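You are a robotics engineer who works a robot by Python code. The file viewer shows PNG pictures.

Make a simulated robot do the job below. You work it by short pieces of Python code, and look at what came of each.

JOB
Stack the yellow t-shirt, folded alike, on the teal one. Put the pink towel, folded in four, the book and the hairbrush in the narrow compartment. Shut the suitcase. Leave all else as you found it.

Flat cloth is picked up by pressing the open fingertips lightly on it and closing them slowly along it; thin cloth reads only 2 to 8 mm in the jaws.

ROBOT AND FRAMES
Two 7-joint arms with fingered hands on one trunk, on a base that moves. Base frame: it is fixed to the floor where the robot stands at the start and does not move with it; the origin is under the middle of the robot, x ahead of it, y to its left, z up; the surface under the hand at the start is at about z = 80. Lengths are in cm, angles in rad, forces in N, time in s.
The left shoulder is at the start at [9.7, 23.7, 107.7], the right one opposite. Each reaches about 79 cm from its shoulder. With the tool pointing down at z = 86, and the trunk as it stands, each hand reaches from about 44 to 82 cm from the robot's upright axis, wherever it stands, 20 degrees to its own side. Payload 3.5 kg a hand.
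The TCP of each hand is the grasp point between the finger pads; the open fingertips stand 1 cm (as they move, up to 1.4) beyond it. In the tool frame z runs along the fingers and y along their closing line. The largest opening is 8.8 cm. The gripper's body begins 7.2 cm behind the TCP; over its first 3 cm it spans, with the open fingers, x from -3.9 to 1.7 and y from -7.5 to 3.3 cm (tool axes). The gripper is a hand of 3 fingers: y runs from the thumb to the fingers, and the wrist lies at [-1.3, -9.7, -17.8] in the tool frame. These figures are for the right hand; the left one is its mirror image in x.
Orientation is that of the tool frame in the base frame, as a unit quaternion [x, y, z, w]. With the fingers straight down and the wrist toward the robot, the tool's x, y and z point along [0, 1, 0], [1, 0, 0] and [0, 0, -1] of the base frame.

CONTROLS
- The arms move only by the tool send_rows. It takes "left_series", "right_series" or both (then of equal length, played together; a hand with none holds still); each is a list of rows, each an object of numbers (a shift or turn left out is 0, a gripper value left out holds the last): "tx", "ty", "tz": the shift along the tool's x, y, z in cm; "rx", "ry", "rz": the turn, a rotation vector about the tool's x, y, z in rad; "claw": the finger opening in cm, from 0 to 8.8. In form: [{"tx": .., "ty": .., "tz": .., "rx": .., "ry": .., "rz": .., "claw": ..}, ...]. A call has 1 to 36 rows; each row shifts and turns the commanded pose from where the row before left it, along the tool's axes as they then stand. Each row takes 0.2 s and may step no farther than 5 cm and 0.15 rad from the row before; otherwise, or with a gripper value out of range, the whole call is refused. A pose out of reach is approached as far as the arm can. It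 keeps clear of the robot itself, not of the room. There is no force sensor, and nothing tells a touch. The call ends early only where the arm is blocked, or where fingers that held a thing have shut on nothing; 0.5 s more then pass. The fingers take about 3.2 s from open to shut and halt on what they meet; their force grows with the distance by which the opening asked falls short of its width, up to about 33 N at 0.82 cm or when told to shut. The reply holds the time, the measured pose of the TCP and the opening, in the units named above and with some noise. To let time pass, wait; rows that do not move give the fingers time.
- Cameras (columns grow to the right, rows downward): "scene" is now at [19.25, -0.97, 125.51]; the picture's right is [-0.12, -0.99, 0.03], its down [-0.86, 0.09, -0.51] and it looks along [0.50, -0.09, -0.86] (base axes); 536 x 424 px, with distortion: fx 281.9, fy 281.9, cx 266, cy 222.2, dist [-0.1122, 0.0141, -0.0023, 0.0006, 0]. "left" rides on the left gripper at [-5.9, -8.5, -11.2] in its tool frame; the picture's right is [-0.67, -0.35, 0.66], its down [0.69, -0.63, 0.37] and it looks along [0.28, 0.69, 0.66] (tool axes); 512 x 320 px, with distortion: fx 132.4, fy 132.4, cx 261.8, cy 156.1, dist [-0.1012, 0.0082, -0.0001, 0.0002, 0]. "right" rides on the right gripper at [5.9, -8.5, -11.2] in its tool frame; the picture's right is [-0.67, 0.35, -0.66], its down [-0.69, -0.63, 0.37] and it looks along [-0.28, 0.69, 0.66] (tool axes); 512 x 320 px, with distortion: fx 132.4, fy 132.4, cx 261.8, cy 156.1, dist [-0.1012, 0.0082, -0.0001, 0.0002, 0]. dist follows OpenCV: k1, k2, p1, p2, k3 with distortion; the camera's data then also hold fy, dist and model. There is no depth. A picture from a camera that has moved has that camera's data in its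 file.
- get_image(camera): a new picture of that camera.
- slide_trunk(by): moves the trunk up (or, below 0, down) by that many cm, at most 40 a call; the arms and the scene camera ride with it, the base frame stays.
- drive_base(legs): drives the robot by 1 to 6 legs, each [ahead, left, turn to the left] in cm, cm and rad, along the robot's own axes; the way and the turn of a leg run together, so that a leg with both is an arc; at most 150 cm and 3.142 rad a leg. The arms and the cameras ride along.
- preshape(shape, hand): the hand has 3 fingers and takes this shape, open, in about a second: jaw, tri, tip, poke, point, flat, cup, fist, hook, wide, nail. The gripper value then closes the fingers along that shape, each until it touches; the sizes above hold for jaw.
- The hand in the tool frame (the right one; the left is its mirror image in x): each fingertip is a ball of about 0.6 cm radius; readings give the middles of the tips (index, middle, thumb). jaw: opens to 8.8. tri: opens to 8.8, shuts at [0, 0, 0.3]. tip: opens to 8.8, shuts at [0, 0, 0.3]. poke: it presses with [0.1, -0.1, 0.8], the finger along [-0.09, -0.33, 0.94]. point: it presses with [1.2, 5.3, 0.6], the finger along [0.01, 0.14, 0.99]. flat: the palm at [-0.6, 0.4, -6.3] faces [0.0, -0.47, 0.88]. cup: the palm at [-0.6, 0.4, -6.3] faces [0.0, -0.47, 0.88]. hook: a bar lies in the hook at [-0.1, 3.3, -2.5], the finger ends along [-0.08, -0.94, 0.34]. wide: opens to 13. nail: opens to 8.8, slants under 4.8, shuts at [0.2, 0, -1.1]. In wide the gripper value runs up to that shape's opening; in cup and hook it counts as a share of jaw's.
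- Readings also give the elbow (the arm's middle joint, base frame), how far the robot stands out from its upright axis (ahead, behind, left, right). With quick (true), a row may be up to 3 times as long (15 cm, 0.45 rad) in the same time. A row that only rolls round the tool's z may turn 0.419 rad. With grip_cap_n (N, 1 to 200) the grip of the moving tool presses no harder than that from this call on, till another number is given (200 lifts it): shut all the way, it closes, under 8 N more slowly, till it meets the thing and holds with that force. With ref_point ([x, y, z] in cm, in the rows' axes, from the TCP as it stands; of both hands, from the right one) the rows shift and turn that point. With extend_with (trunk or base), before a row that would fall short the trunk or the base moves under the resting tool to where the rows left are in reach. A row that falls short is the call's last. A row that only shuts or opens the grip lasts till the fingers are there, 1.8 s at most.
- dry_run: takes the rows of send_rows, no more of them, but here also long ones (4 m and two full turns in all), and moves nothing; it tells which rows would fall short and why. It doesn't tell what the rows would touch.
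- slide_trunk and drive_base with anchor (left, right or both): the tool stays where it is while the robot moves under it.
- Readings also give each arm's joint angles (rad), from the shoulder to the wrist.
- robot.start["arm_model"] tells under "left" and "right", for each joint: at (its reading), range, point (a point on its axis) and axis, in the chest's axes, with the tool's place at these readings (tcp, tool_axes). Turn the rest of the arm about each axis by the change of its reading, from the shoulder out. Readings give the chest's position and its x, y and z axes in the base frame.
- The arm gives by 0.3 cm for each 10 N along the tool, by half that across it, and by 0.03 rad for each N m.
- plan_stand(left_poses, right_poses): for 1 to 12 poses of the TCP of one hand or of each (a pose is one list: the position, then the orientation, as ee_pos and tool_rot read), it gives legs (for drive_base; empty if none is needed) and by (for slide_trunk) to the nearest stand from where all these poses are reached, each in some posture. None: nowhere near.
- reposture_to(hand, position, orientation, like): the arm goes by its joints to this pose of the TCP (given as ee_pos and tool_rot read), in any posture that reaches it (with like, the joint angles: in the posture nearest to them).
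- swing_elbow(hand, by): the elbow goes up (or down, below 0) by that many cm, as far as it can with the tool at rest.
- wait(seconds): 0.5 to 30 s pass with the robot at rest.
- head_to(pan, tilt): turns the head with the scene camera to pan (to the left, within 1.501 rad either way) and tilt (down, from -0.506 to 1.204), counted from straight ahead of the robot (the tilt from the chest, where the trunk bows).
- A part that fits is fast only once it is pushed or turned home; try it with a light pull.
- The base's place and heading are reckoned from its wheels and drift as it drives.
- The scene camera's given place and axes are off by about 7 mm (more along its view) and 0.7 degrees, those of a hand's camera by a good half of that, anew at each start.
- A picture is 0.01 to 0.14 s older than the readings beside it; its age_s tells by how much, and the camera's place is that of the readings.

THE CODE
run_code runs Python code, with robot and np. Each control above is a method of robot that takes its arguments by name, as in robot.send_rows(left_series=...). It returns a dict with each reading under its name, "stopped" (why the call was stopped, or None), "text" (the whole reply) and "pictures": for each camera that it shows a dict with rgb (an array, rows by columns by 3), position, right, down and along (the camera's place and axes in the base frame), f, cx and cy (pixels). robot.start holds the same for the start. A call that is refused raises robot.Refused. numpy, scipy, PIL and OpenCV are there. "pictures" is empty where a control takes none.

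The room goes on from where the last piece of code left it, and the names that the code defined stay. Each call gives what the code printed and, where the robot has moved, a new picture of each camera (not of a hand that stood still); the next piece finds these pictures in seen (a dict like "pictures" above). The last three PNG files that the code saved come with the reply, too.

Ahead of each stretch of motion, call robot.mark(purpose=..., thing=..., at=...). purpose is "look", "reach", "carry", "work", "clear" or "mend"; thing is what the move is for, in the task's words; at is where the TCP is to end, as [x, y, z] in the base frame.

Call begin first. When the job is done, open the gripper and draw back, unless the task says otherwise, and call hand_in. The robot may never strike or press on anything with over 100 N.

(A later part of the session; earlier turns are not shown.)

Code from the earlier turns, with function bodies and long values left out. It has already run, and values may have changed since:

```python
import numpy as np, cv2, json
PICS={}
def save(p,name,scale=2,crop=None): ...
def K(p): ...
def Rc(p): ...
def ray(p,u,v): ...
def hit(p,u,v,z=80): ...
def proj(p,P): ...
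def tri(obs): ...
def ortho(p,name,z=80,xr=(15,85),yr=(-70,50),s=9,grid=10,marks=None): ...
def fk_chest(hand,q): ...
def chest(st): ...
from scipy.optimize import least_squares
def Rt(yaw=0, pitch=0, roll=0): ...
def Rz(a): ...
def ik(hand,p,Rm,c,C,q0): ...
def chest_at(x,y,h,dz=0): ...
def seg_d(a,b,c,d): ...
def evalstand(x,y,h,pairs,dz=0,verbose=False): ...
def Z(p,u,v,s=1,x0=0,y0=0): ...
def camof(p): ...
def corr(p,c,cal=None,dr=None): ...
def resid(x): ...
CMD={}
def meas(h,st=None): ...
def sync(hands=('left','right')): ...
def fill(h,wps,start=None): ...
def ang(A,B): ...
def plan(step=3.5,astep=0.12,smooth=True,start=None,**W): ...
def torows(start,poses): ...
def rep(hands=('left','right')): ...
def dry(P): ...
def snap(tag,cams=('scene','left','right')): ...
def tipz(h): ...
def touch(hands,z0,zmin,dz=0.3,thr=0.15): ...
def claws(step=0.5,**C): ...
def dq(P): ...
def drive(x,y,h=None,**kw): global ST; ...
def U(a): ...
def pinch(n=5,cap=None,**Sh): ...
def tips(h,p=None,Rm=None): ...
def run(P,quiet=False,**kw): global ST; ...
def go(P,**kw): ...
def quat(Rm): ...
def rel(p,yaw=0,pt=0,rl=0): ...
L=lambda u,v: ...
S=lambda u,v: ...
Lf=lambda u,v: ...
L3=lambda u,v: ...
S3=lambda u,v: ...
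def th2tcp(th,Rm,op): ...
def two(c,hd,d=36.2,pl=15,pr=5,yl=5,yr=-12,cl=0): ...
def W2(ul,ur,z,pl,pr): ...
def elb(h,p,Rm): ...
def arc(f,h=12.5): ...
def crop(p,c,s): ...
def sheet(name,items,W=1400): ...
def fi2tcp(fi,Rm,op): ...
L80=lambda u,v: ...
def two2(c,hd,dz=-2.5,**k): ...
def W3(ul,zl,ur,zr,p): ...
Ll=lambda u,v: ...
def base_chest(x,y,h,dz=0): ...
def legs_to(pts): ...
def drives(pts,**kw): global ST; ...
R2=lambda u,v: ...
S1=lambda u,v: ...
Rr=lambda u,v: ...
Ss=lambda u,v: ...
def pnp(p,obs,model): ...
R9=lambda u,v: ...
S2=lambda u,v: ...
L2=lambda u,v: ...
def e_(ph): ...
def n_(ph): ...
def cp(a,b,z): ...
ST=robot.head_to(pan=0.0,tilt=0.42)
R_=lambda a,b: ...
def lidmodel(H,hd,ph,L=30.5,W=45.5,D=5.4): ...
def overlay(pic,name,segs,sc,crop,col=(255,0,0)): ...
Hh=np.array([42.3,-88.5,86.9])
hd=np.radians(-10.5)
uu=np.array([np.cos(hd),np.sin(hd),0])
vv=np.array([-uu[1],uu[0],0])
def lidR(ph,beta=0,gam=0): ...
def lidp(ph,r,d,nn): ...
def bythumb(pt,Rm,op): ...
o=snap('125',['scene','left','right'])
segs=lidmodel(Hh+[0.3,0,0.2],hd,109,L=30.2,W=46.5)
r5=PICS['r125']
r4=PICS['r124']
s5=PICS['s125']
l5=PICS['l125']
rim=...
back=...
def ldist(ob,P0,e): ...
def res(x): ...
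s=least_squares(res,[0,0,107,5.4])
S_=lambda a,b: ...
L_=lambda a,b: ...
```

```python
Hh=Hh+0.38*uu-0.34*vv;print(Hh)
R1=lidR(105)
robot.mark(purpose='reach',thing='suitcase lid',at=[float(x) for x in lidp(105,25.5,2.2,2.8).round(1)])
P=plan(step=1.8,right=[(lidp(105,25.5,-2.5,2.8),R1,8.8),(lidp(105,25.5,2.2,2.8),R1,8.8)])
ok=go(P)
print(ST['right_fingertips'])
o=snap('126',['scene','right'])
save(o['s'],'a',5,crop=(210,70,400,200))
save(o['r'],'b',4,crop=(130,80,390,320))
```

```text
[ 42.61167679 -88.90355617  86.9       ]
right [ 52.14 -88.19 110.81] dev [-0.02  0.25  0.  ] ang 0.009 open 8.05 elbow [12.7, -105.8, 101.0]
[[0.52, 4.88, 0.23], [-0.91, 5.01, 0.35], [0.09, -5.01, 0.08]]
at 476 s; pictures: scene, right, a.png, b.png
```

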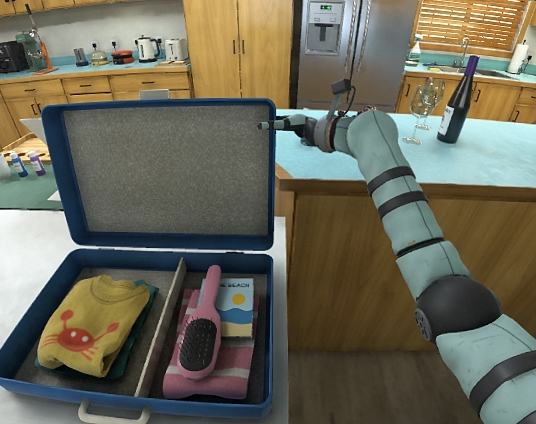

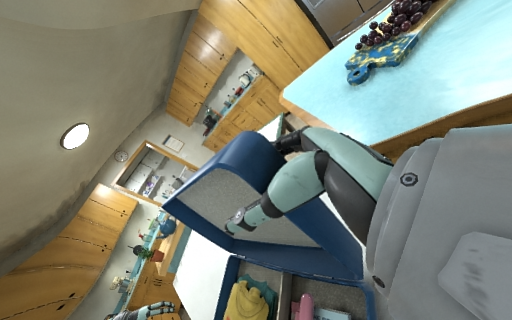

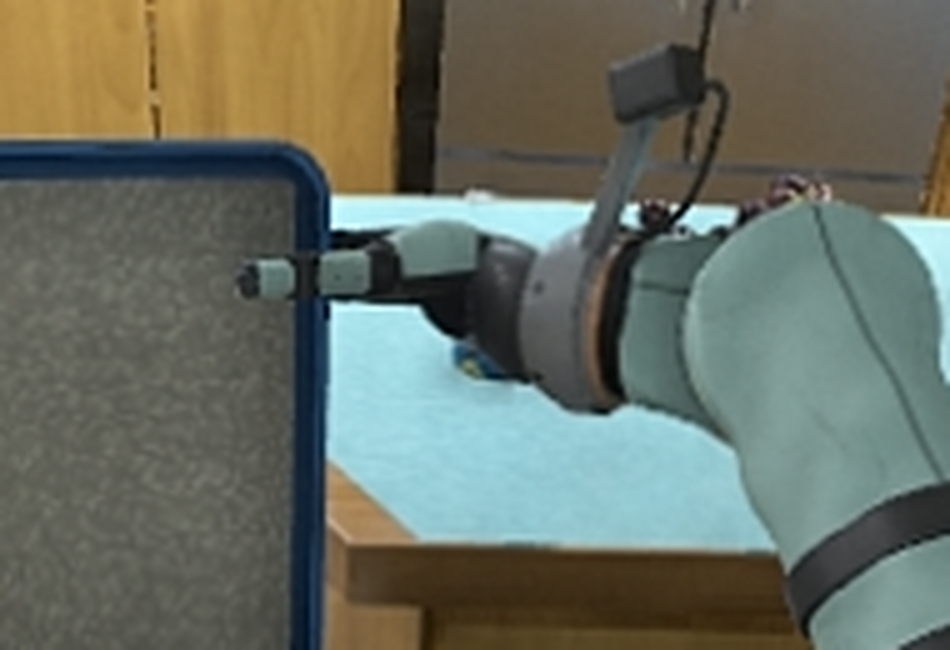

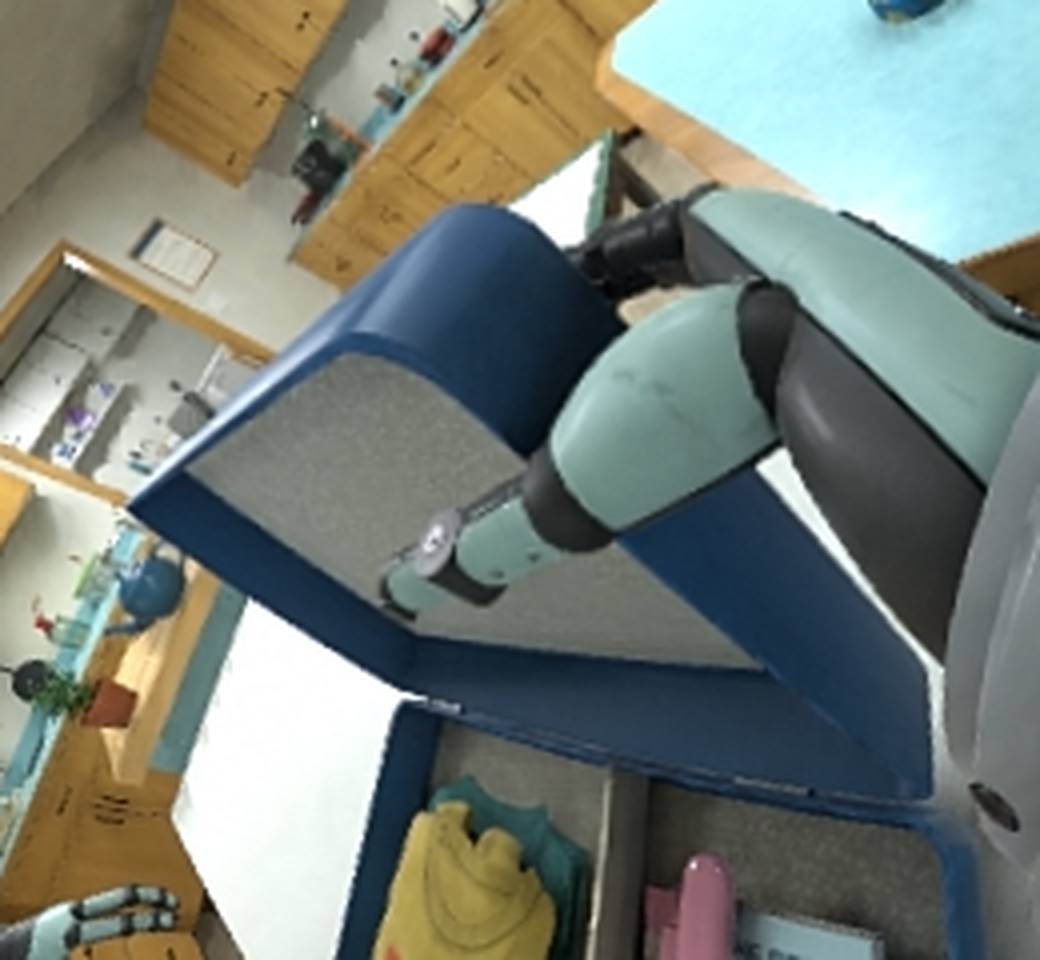

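```python
def arc(ph,op=7.2,r=25.5,d=2.2,nth=-1.3):
    f=np.clip((105-ph)/100,0,1);Rm=lidR(ph+12*f,10*f,26*f)
    return (bythumb(lidp(ph,r,d,nth),Rm,op),Rm,op)
robot.mark(purpose='work',thing='suitcase lid',at=[float(x) for x in arc(3)[0].round(1)])
W=[arc(104,8.0,nth=-1.8),arc(100,7.2),arc(92),arc(82)]
P=plan(step=[0.6,0.9,1.3,1.5],astep=0.06,right=W);print(len(P['right']))
ok=go(P)
print(ST['right_fingertips'])
o=snap('127',['scene','right','left'])
save(o['s'],'a',2)
save(o['r'],'b',4,crop=(130,80,390,320))
save(o['l'],'c',4,crop=(140,0,410,170))
```

```text
9
right [ 42.24 -86.15 112.38] dev [-0.18  0.19  0.04] ang 0.005 open 6.42 elbow [9.1, -107.5, 93.1]
[[0.48, 3.71, 0.41], [-0.84, 4.03, 0.29], [0.01, -3.49, 0.29]]
at 478 s; pictures: scene, right, a.png, b.png, c.png
```

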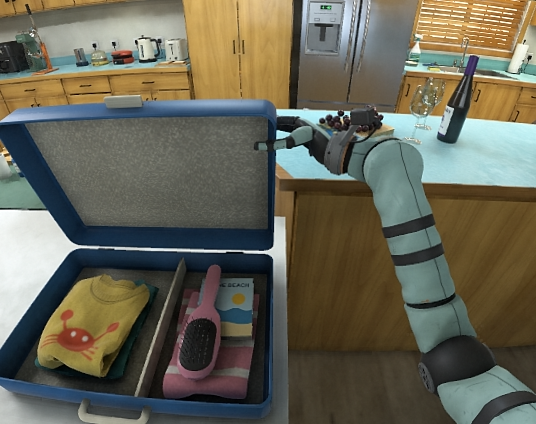

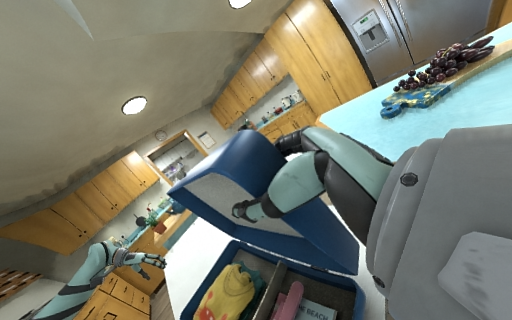

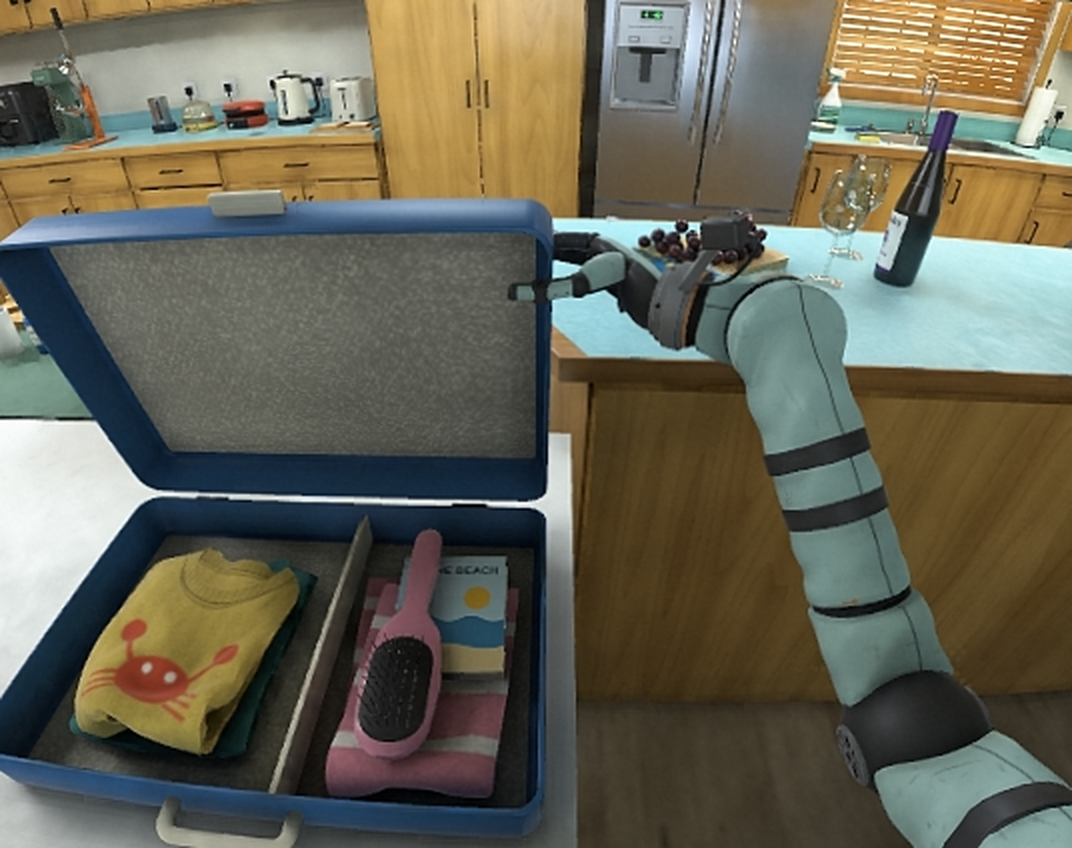

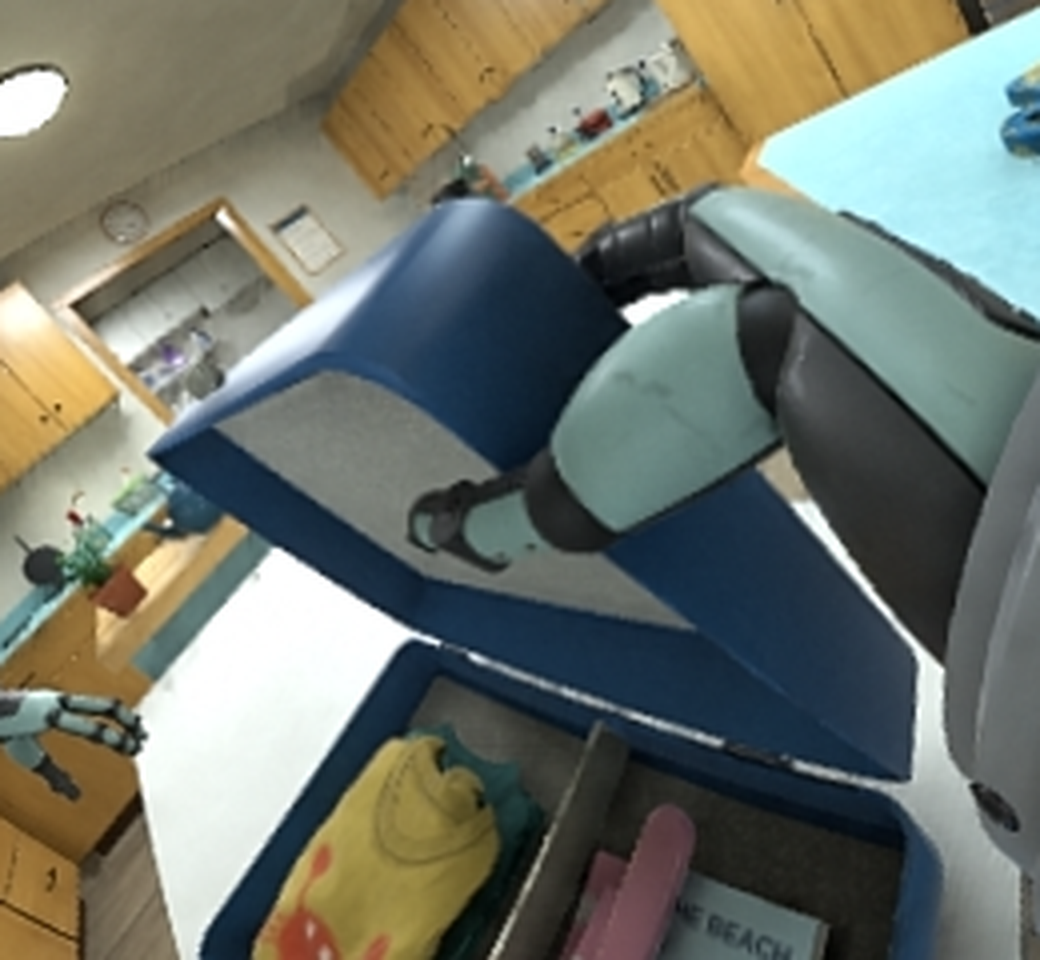

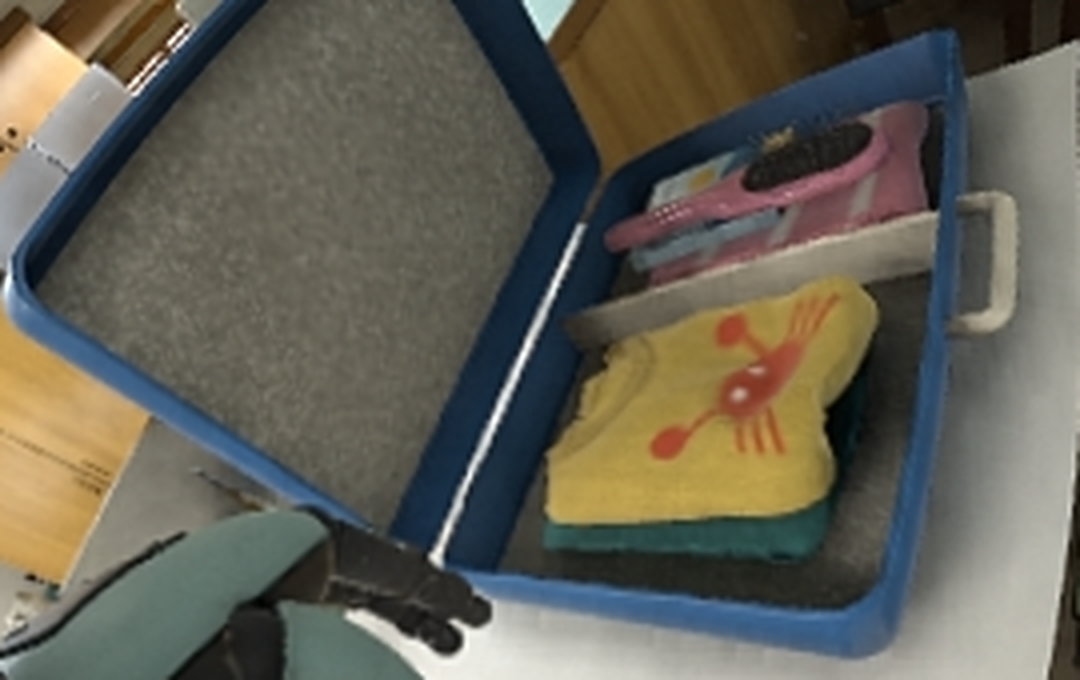

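```python
def arc(ph,op=7.2,r=25.5,d=2.2,nth=-1.3):
    f=np.clip((105-ph)/100,0,1);Rm=lidR(ph+12*f,10*f,np.interp(ph,[5,82,105],[18,6,0]))
    return (bythumb(lidp(ph,r,d,nth),Rm,op),Rm,op)
W=[arc(72,7.6),arc(62,8.0,d=2.1),arc(50,8.6,d=2.0),arc(38,8.6,d=2.0),arc(26,8.6,d=2.0),arc(14,8.6,d=2.0)]
P=plan(step=[1.4,1.8,2.0,2.0,1.8,1.4],astep=0.08,right=W);print(len(P['right']))
ok=go(P)
print(ST['right_fingertips'])
ST=robot.head_to(pan=0.0,tilt=0.8)
o=snap('128',['scene','right','left'])
save(o['s'],'a',2)
save(o['r'],'b',4,crop=(130,80,390,320))
save(o['l'],'c',4,crop=(160,0,430,170))
```

```text
18
right [ 20.45 -81.46  96.03] dev [-0.26  0.09  0.01] ang 0.004 open 8.12 elbow [-10.3, -108.5, 78.7]
[[0.55, 4.68, 0.3], [-0.82, 4.84, 0.27], [0.12, -4.92, 0.17]]
at 484 s; pictures: scene, right, a.png, b.png, c.png
```

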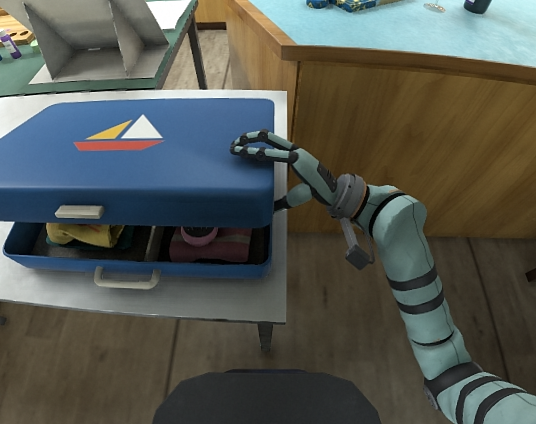

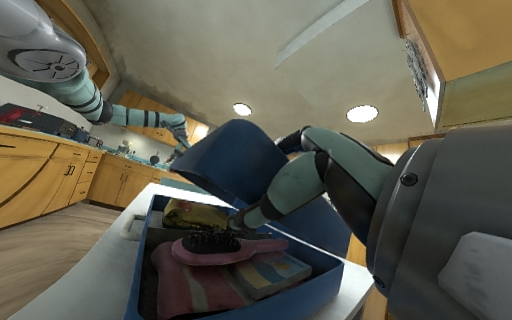

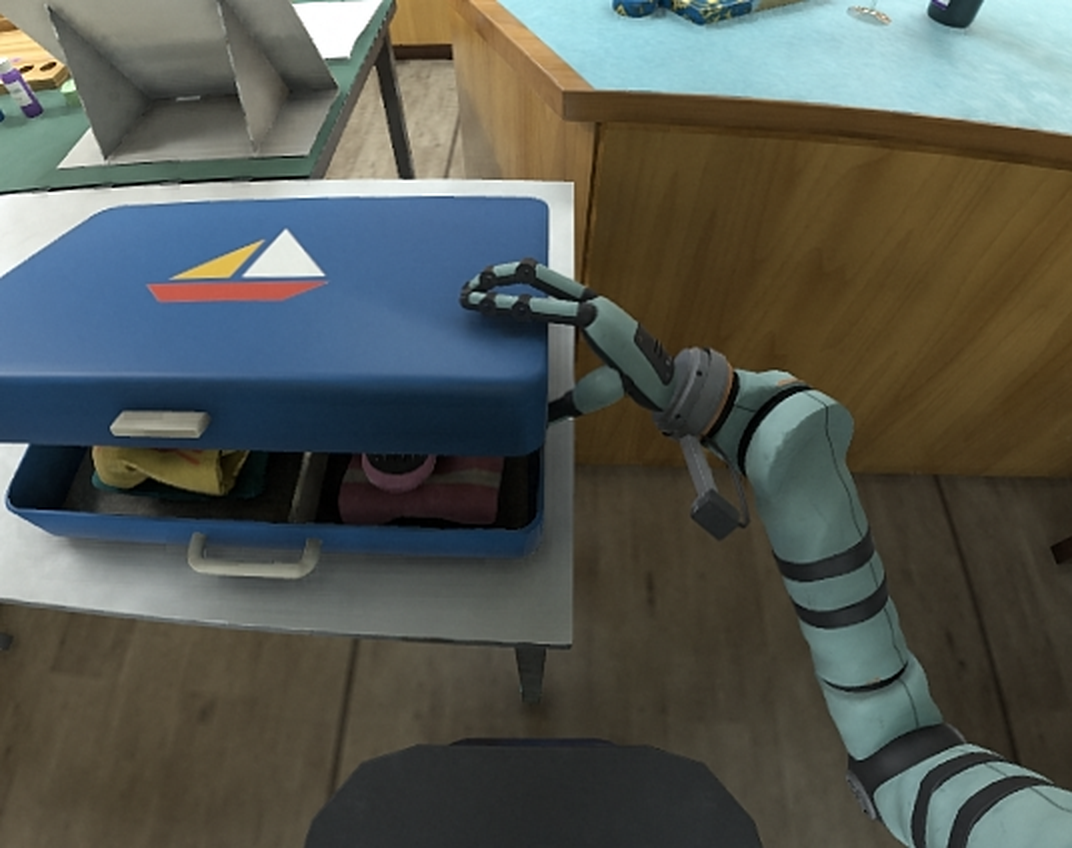

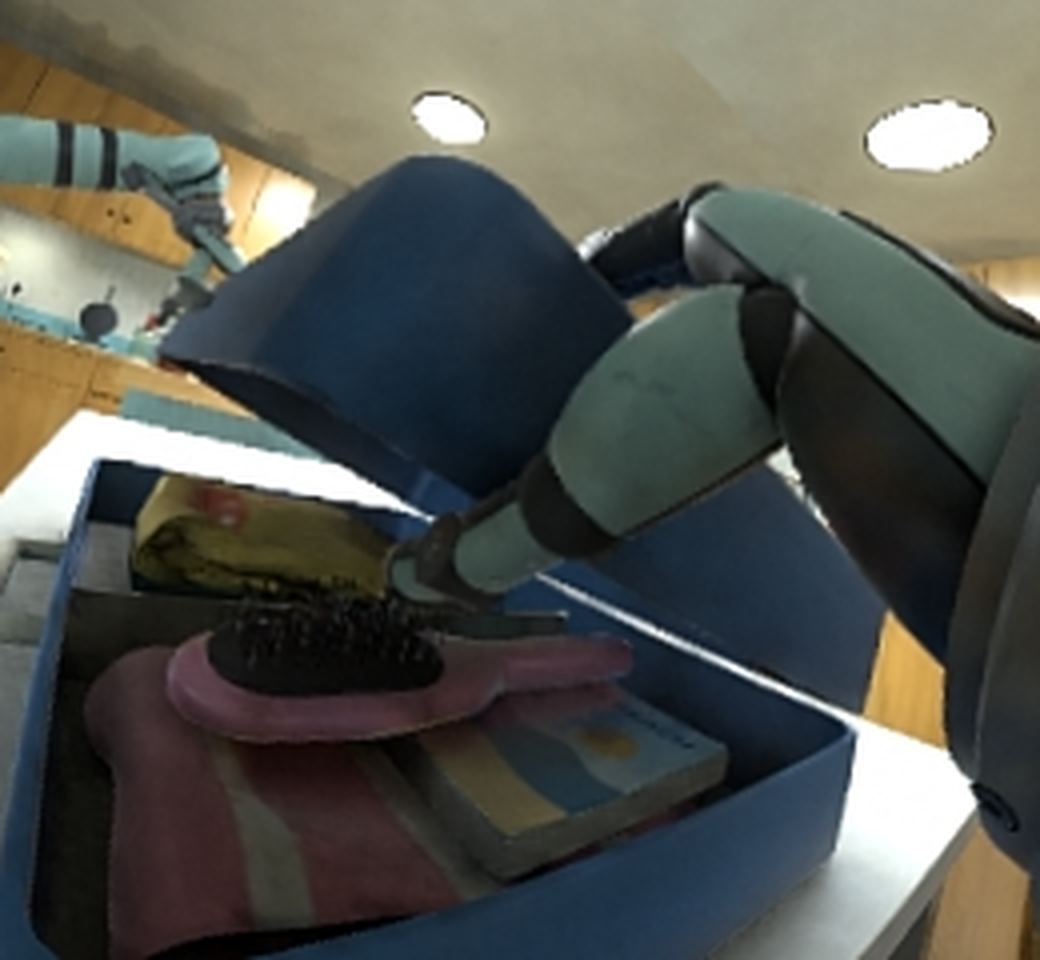

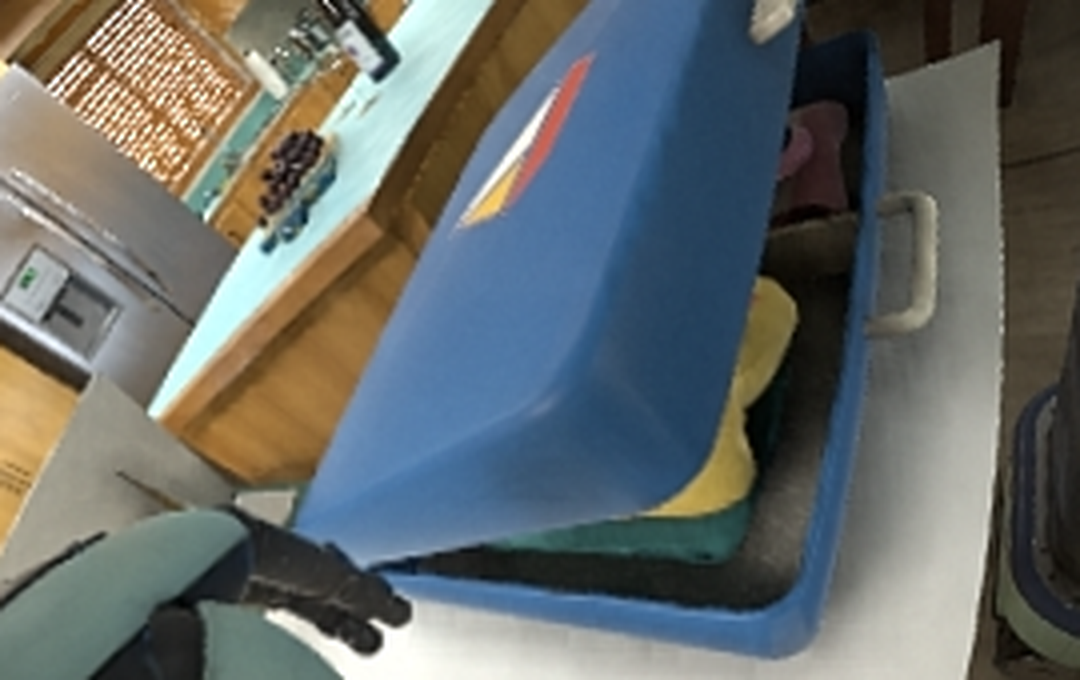

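```python
segs=lidmodel(Hh,hd,14,L=30.2,W=46,D=5.6)[:8]+lidmodel(Hh,hd,0,L=30.2,W=46,D=-6.9)
overlay(o['r'],'a',segs,4,(110,80,390,320))
overlay(o['s'],'b',segs,5,(170,90,360,300))
print(tips('right',*meas('right')[:2]) if False else [np.round(CMD['right'][0]+CMD['right'][1]@np.array(t),2) for t in ST['right_fingertips']])
rr=o['r']
pts=[Z(rr,a,b,4,130,80) for a,b in [(845,733),(700,800),(560,858),(420,912),(300,945)]]
for ob in pts:
    X=hit(*ob,86.8);print(np.round(X,2),'d',round((X-Hh)@vv,2),'r',round(-(X-Hh)@uu,2))
```

```text
[array([ 22.58, -80.18, 100.13]), array([ 23.82, -80.61,  99.71]), array([ 18.34, -82.35,  92.13])]
[ 35.33 -89.04  86.8 ] d -1.46 r 7.13
[ 25.45 -86.95  86.8 ] d -1.2 r 17.23
[ 20.38 -85.98  86.8 ] d -1.18 r 22.4
[ 17.04 -85.49  86.8 ] d -1.3 r 25.77
[ 15.   -85.12  86.8 ] d -1.31 r 27.84
at 484 s; pictures: a.png, b.png
```

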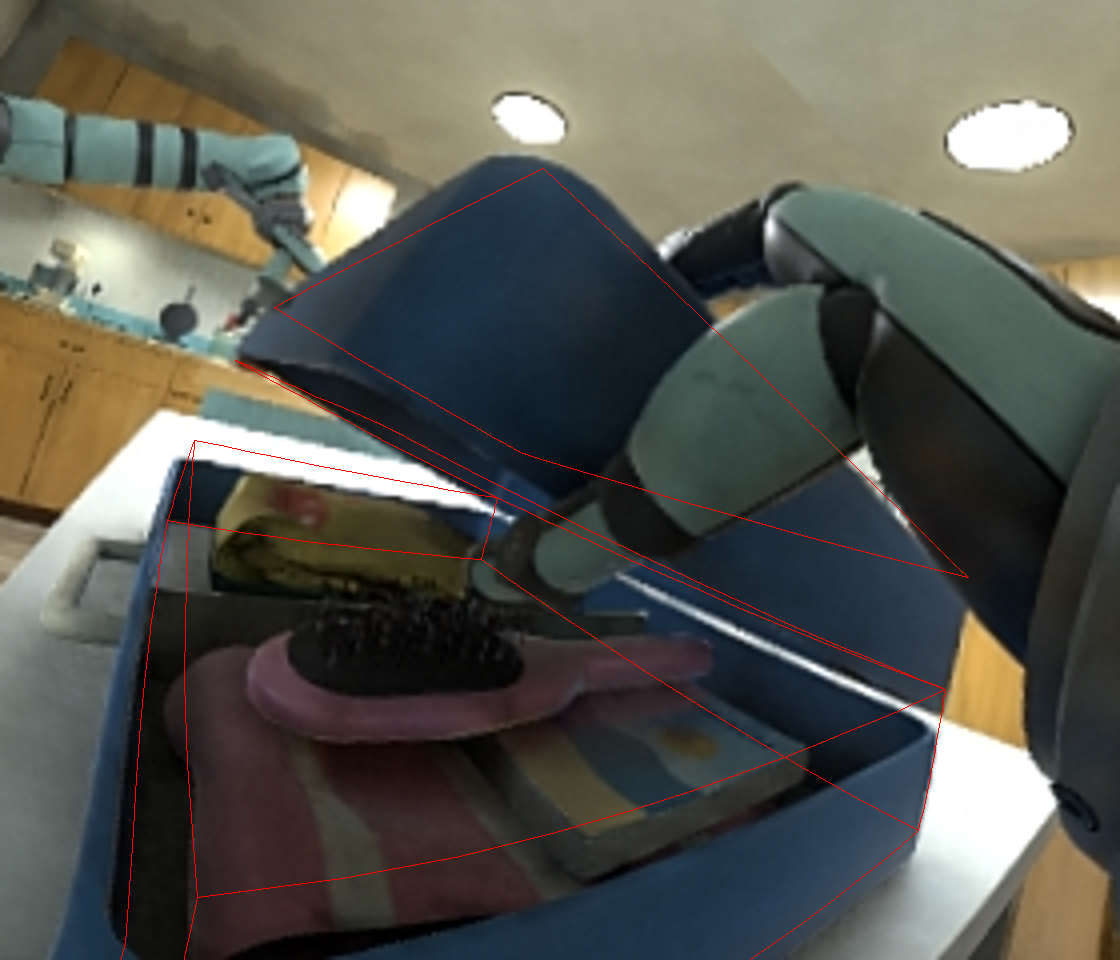

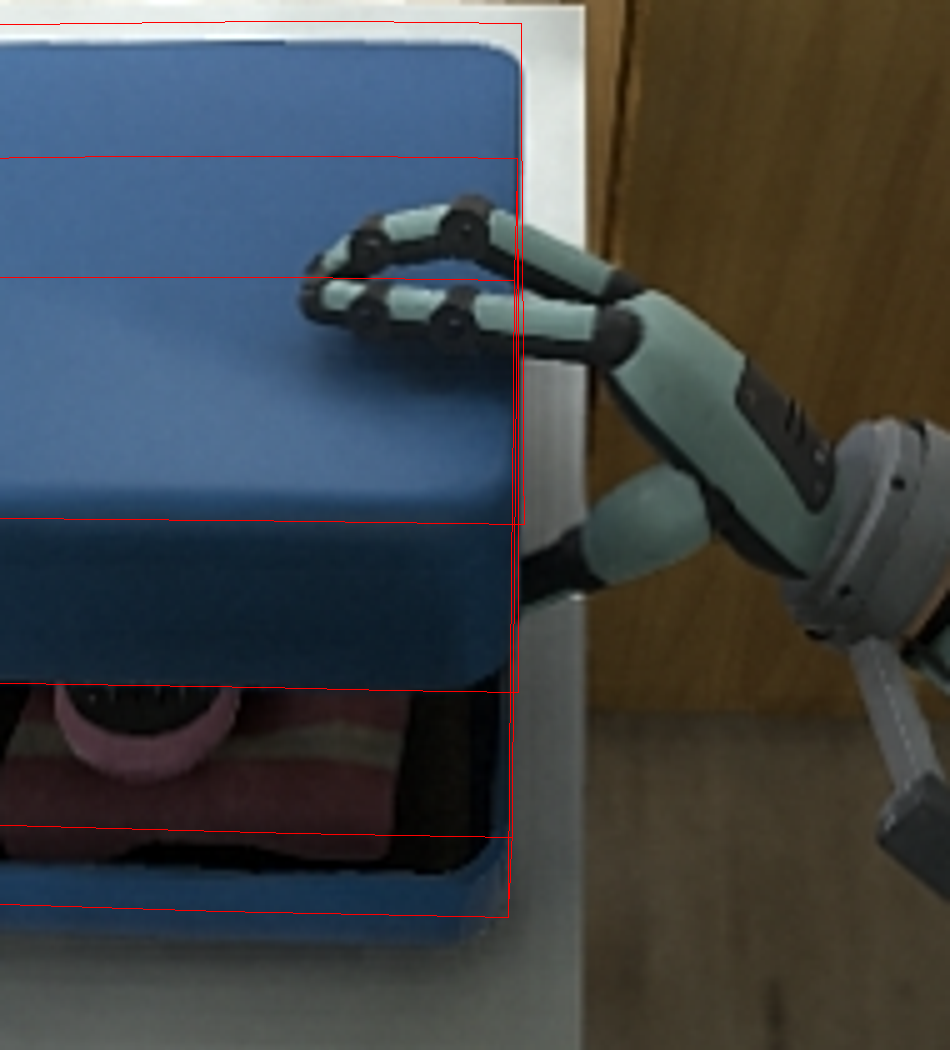

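```python
def thp(r,d,z): p=Hh-r*uu+d*vv;p[2]=z;return p
Rf=arc(4,8.6)[1]
W=[(bythumb(thp(25.4,1.7,89.2),arc(8)[1],8.6),arc(8)[1],8.6),(bythumb(thp(25.5,1.1,86.8),Rf,8.6),Rf,8.6)]
P=plan(step=[1.0,0.6],astep=0.05,right=W);print(len(P['right']))
ok=go(P)
print(ST['right_fingertips'])
o=snap('129',['scene','right','left'])
save(o['s'],'a',5,crop=(170,120,380,300))
save(o['r'],'b',6,crop=(150,120,330,280))
save(o['l'],'c',4,crop=(160,0,430,170))
```

```text
7
right [ 19.33 -82.02  91.17] dev [-0.16  0.11 -0.09] ang 0.002 open 7.64 elbow [-13.5, -107.8, 77.9]
[[0.55, 4.68, 0.3], [-0.82, 4.84, 0.27], [-0.02, -4.54, 0.08]]
at 489 s; pictures: scene, right, a.png, b.png, c.png
```

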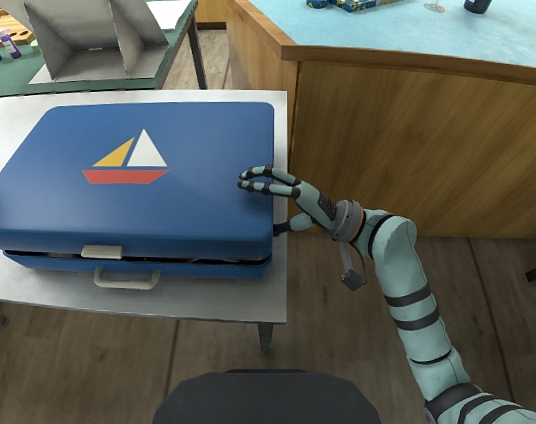

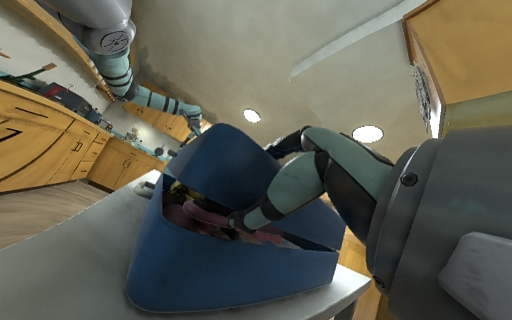

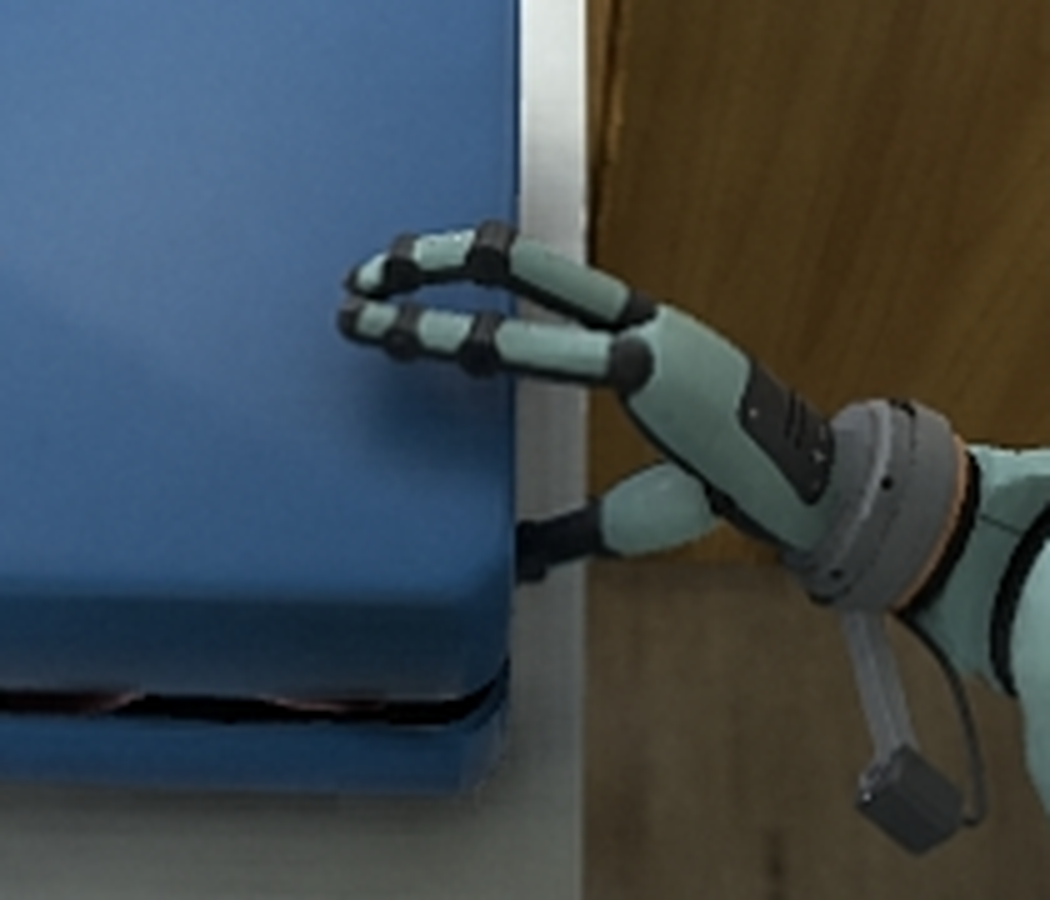

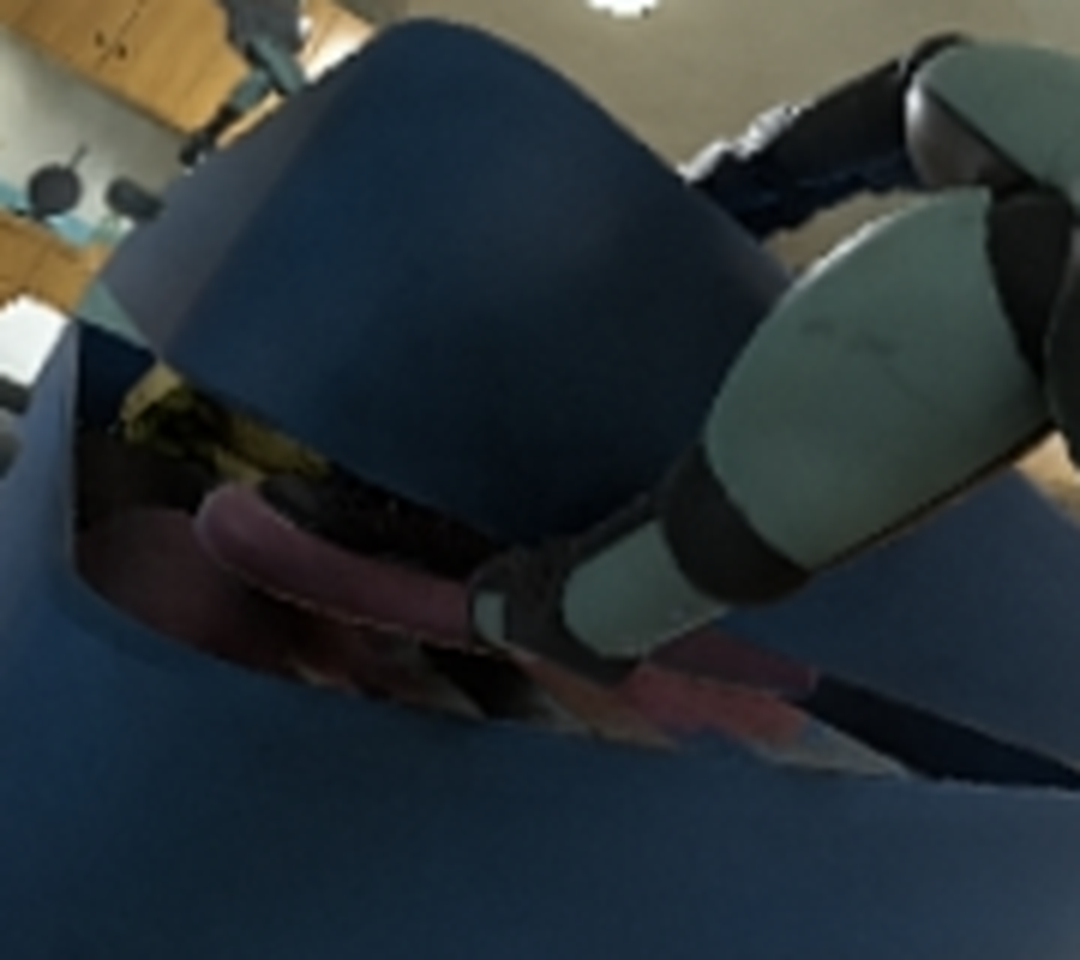

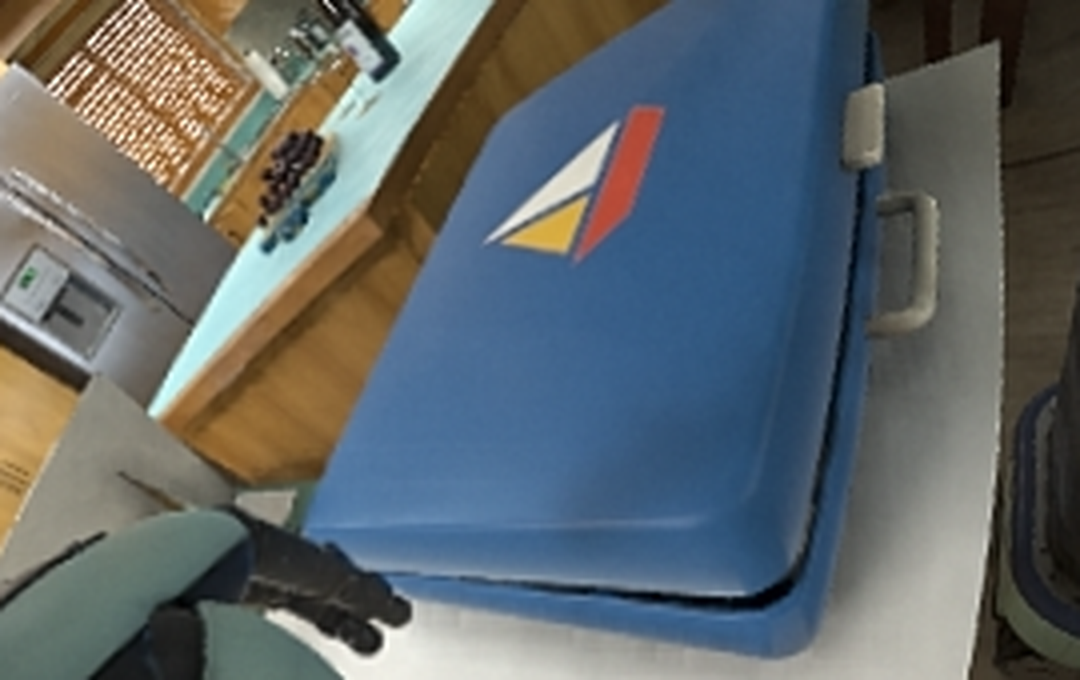

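```python
W=[(bythumb(thp(25.5,d,z),Rf,8.6),Rf,8.6) for d,z in [(0.6,86.3),(0.0,86.05),(-0.5,85.75),(-0.9,85.5),(-2.2,85.6)]]
P=plan(step=[0.3,0.2,0.15,0.2,0.5],astep=0.05,right=W);print(len(P['right']))
ok=go(P)
print(ST['right_fingertips'])
o=snap('130',['scene','right','left'])
save(o['s'],'a',3,crop=(0,80,380,320))
save(o['r'],'b',5,crop=(120,110,370,320))
save(o['l'],'c',4,crop=(160,0,430,170))
```

```text
15
right [ 18.9  -85.29  90.  ] dev [ 0.02  0.08 -0.06] ang 0.003 open 8.54 elbow [-14.8, -109.4, 78.1]
[[0.55, 4.68, 0.3], [-0.82, 4.84, 0.27], [0.06, -4.85, 0.21]]
at 495 s; pictures: scene, right, a.png, b.png, c.png
```

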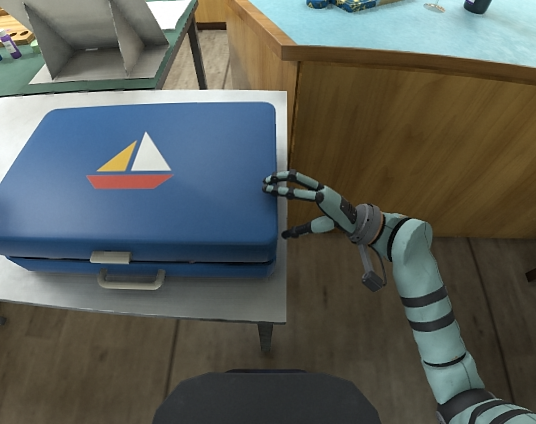

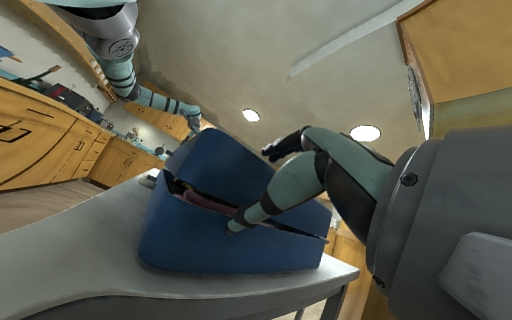

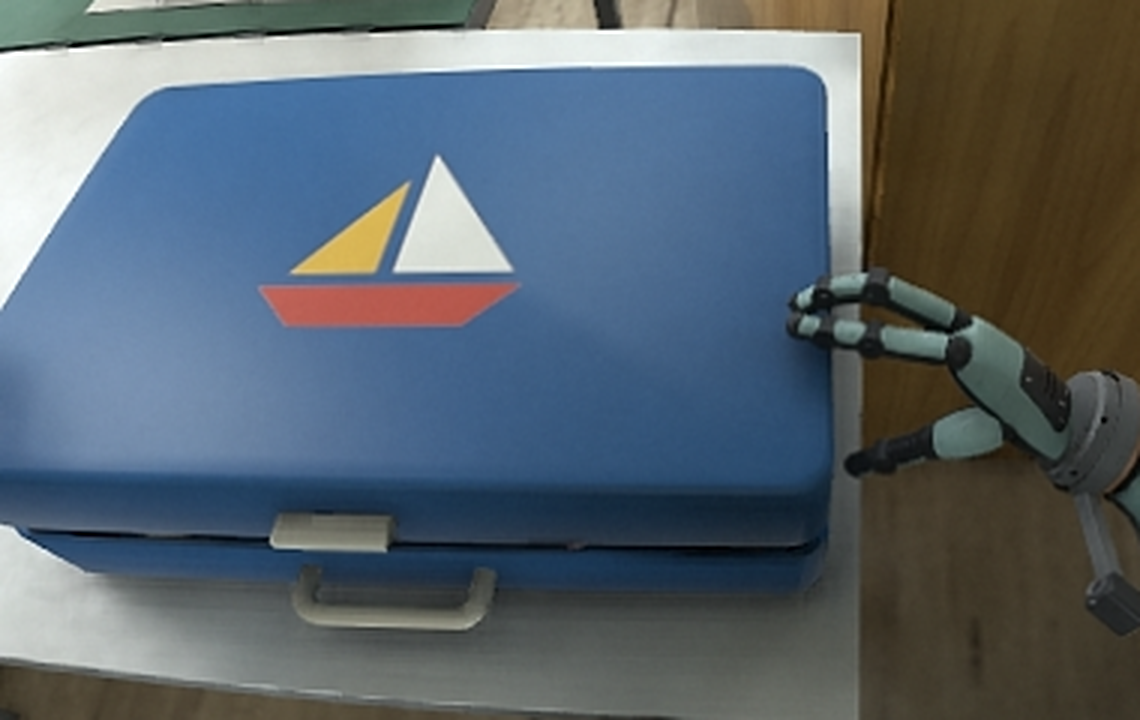

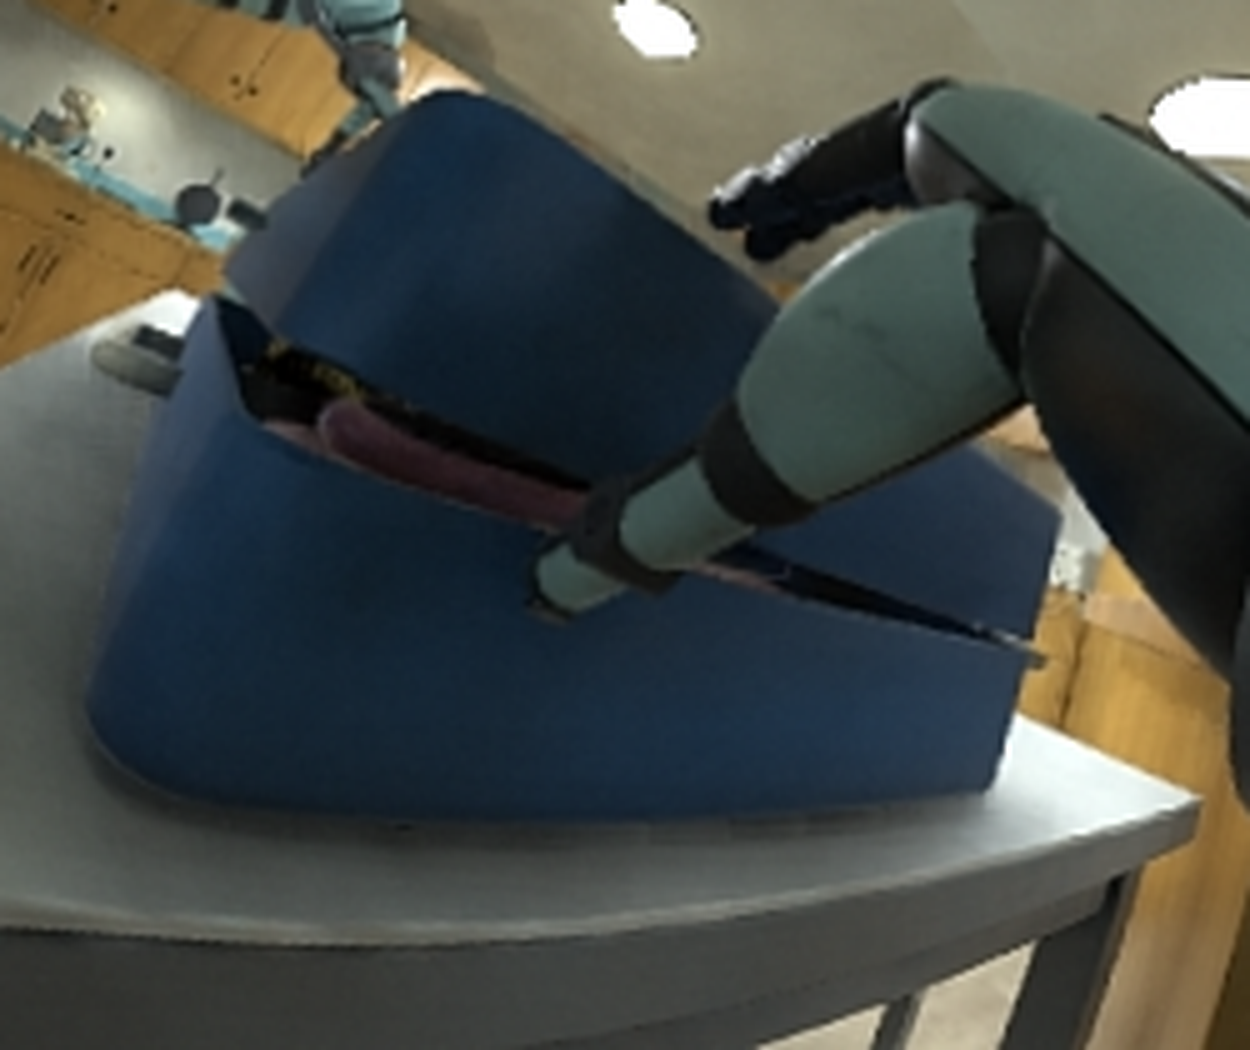

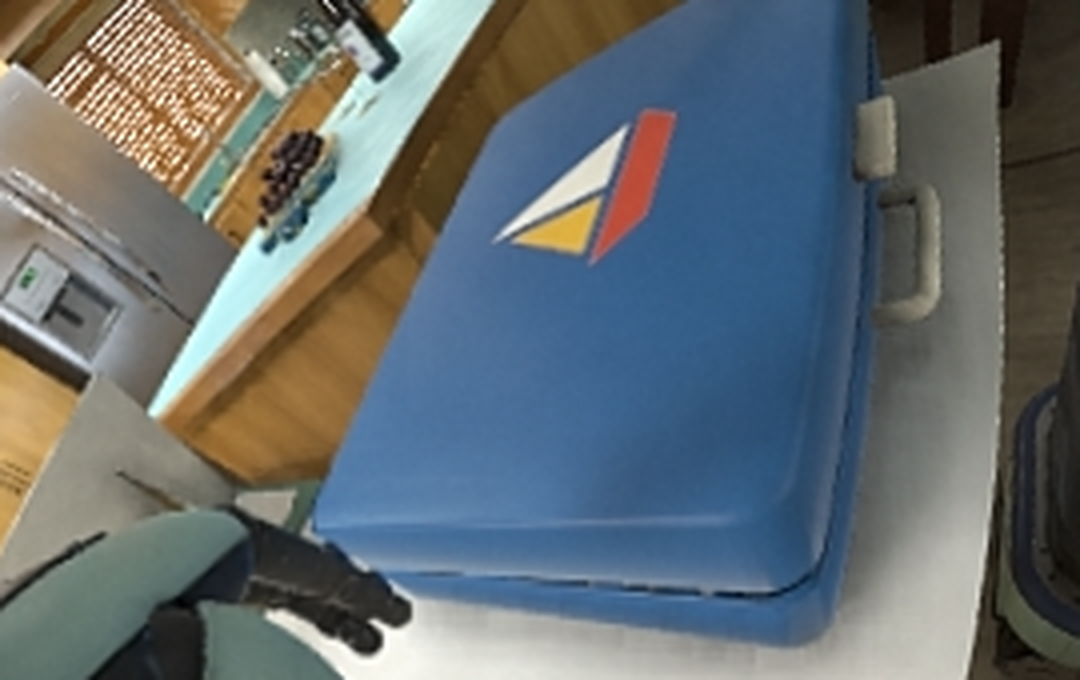

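```python
S_=lambda a,b:Z(o['s'],a,b,3,0,80);L_=lambda a,b:Z(o['l'],a,b,4,160,0)
for nm,s_,l_ in [('sail top',(437,153),(492,244)),('hull TL',(258,286),(590,265)),('hull TR',(522,283),(645,109)),('hull BL',(285,326),(647,215)),('hull BR',(463,326),(676,111)),('sail BR',(515,272),(631,121))]:
    X,e=tri([S_(*s_),L_(*l_)]);print(nm,X.round(2),e,'r',round(-(X-Hh)@uu,1),'d',round((X-Hh)@vv,1))
# gap on right wall from right camera
rr=o['r']
def onwall(ob,d):
    p,a,b=ob;dr=ray(p,a,b);c=np.array(p['position']);t=((Hh+d*vv-c)@vv)/(dr@vv);X=c+t*dr;return round(-(X-Hh)@uu,1),round(X[2],2)
R_=lambda a,b:Z(rr,a,b,5,120,110)
print('lid rim',[onwall(R_(*q),-0.7) for q in [(400,397),(500,445),(580,483),(800,565),(950,620)]])
print('base rim',[onwall(R_(*q),-0.7) for q in [(360,472),(450,503),(540,530),(760,590),(900,622)]])
print('lid top',[onwall(R_(*q),-0.7) for q in [(600,170),(700,245),(775,300),(1000,470)]])
print(np.round(rr['position'],1))
```

```text
sail top [ 37.46 -65.04  92.56] [0.8, 0.5] r 9.4 d 22.5
hull TL [ 28.66 -56.04  92.95] [0.5, 0.4] r 19.7 d 29.8
hull TR [ 26.02 -70.38  93.04] [1.0, 0.6] r 19.7 d 15.2
hull BL [ 25.52 -58.08  93.01] [0.7, 0.5] r 22.4 d 27.2
hull BR [ 23.84 -67.47  93.12] [0.3, 0.2] r 22.4 d 17.7
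sail BR [ 26.97 -69.98  92.94] [0.7, 0.4] r 18.8 d 15.8
lid rim [(np.float64(29.1), np.float64(86.78)), (np.float64(27.0), np.float64(86.63)), (np.float64(25.0), np.float64(86.46)), (np.float64(17.7), np.float64(86.25)), (np.float64(9.0), np.float64(85.87))]
base rim [(np.float64(29.1), np.float64(85.41)), (np.float64(27.4), np.float64(85.38)), (np.float64(25.5), np.float64(85.38)), (np.float64(18.9), np.float64(85.39)), (np.float64(12.1), np.float64(85.44))]
lid top [(np.float64(27.6), np.float64(92.33)), (np.float64(24.5), np.float64(92.19)), (np.float64(21.8), np.float64(92.09)), (np.float64(8.3), np.float64(91.41))]
[  8.1 -95.5  87.6]
at 495 s; pictures: none, as the robot has not moved
```

```python
pp=thp(26,26,95.0);print(pp)
robot.mark(purpose='reach',thing='suitcase lid',at=[float(x) for x in pp.round(1)])
ST=robot.preshape(shape='fist',hand='left');print(ST['left_opening'],ST['left_fingertips'],ST['left_shape'])
CMD['left']=(CMD['left'][0],CMD['left'][1],8.8)
o=snap('131',['left'])
save(o['l'],'b',2)
```

```text
[ 21.78517285 -58.60080491  95.        ]
0.0 [[-0.41, -0.52, -4.56], [0.81, -0.62, -4.58], [-1.89, 1.92, -1.66]] fist
at 496 s; pictures: scene, left, b.png
```

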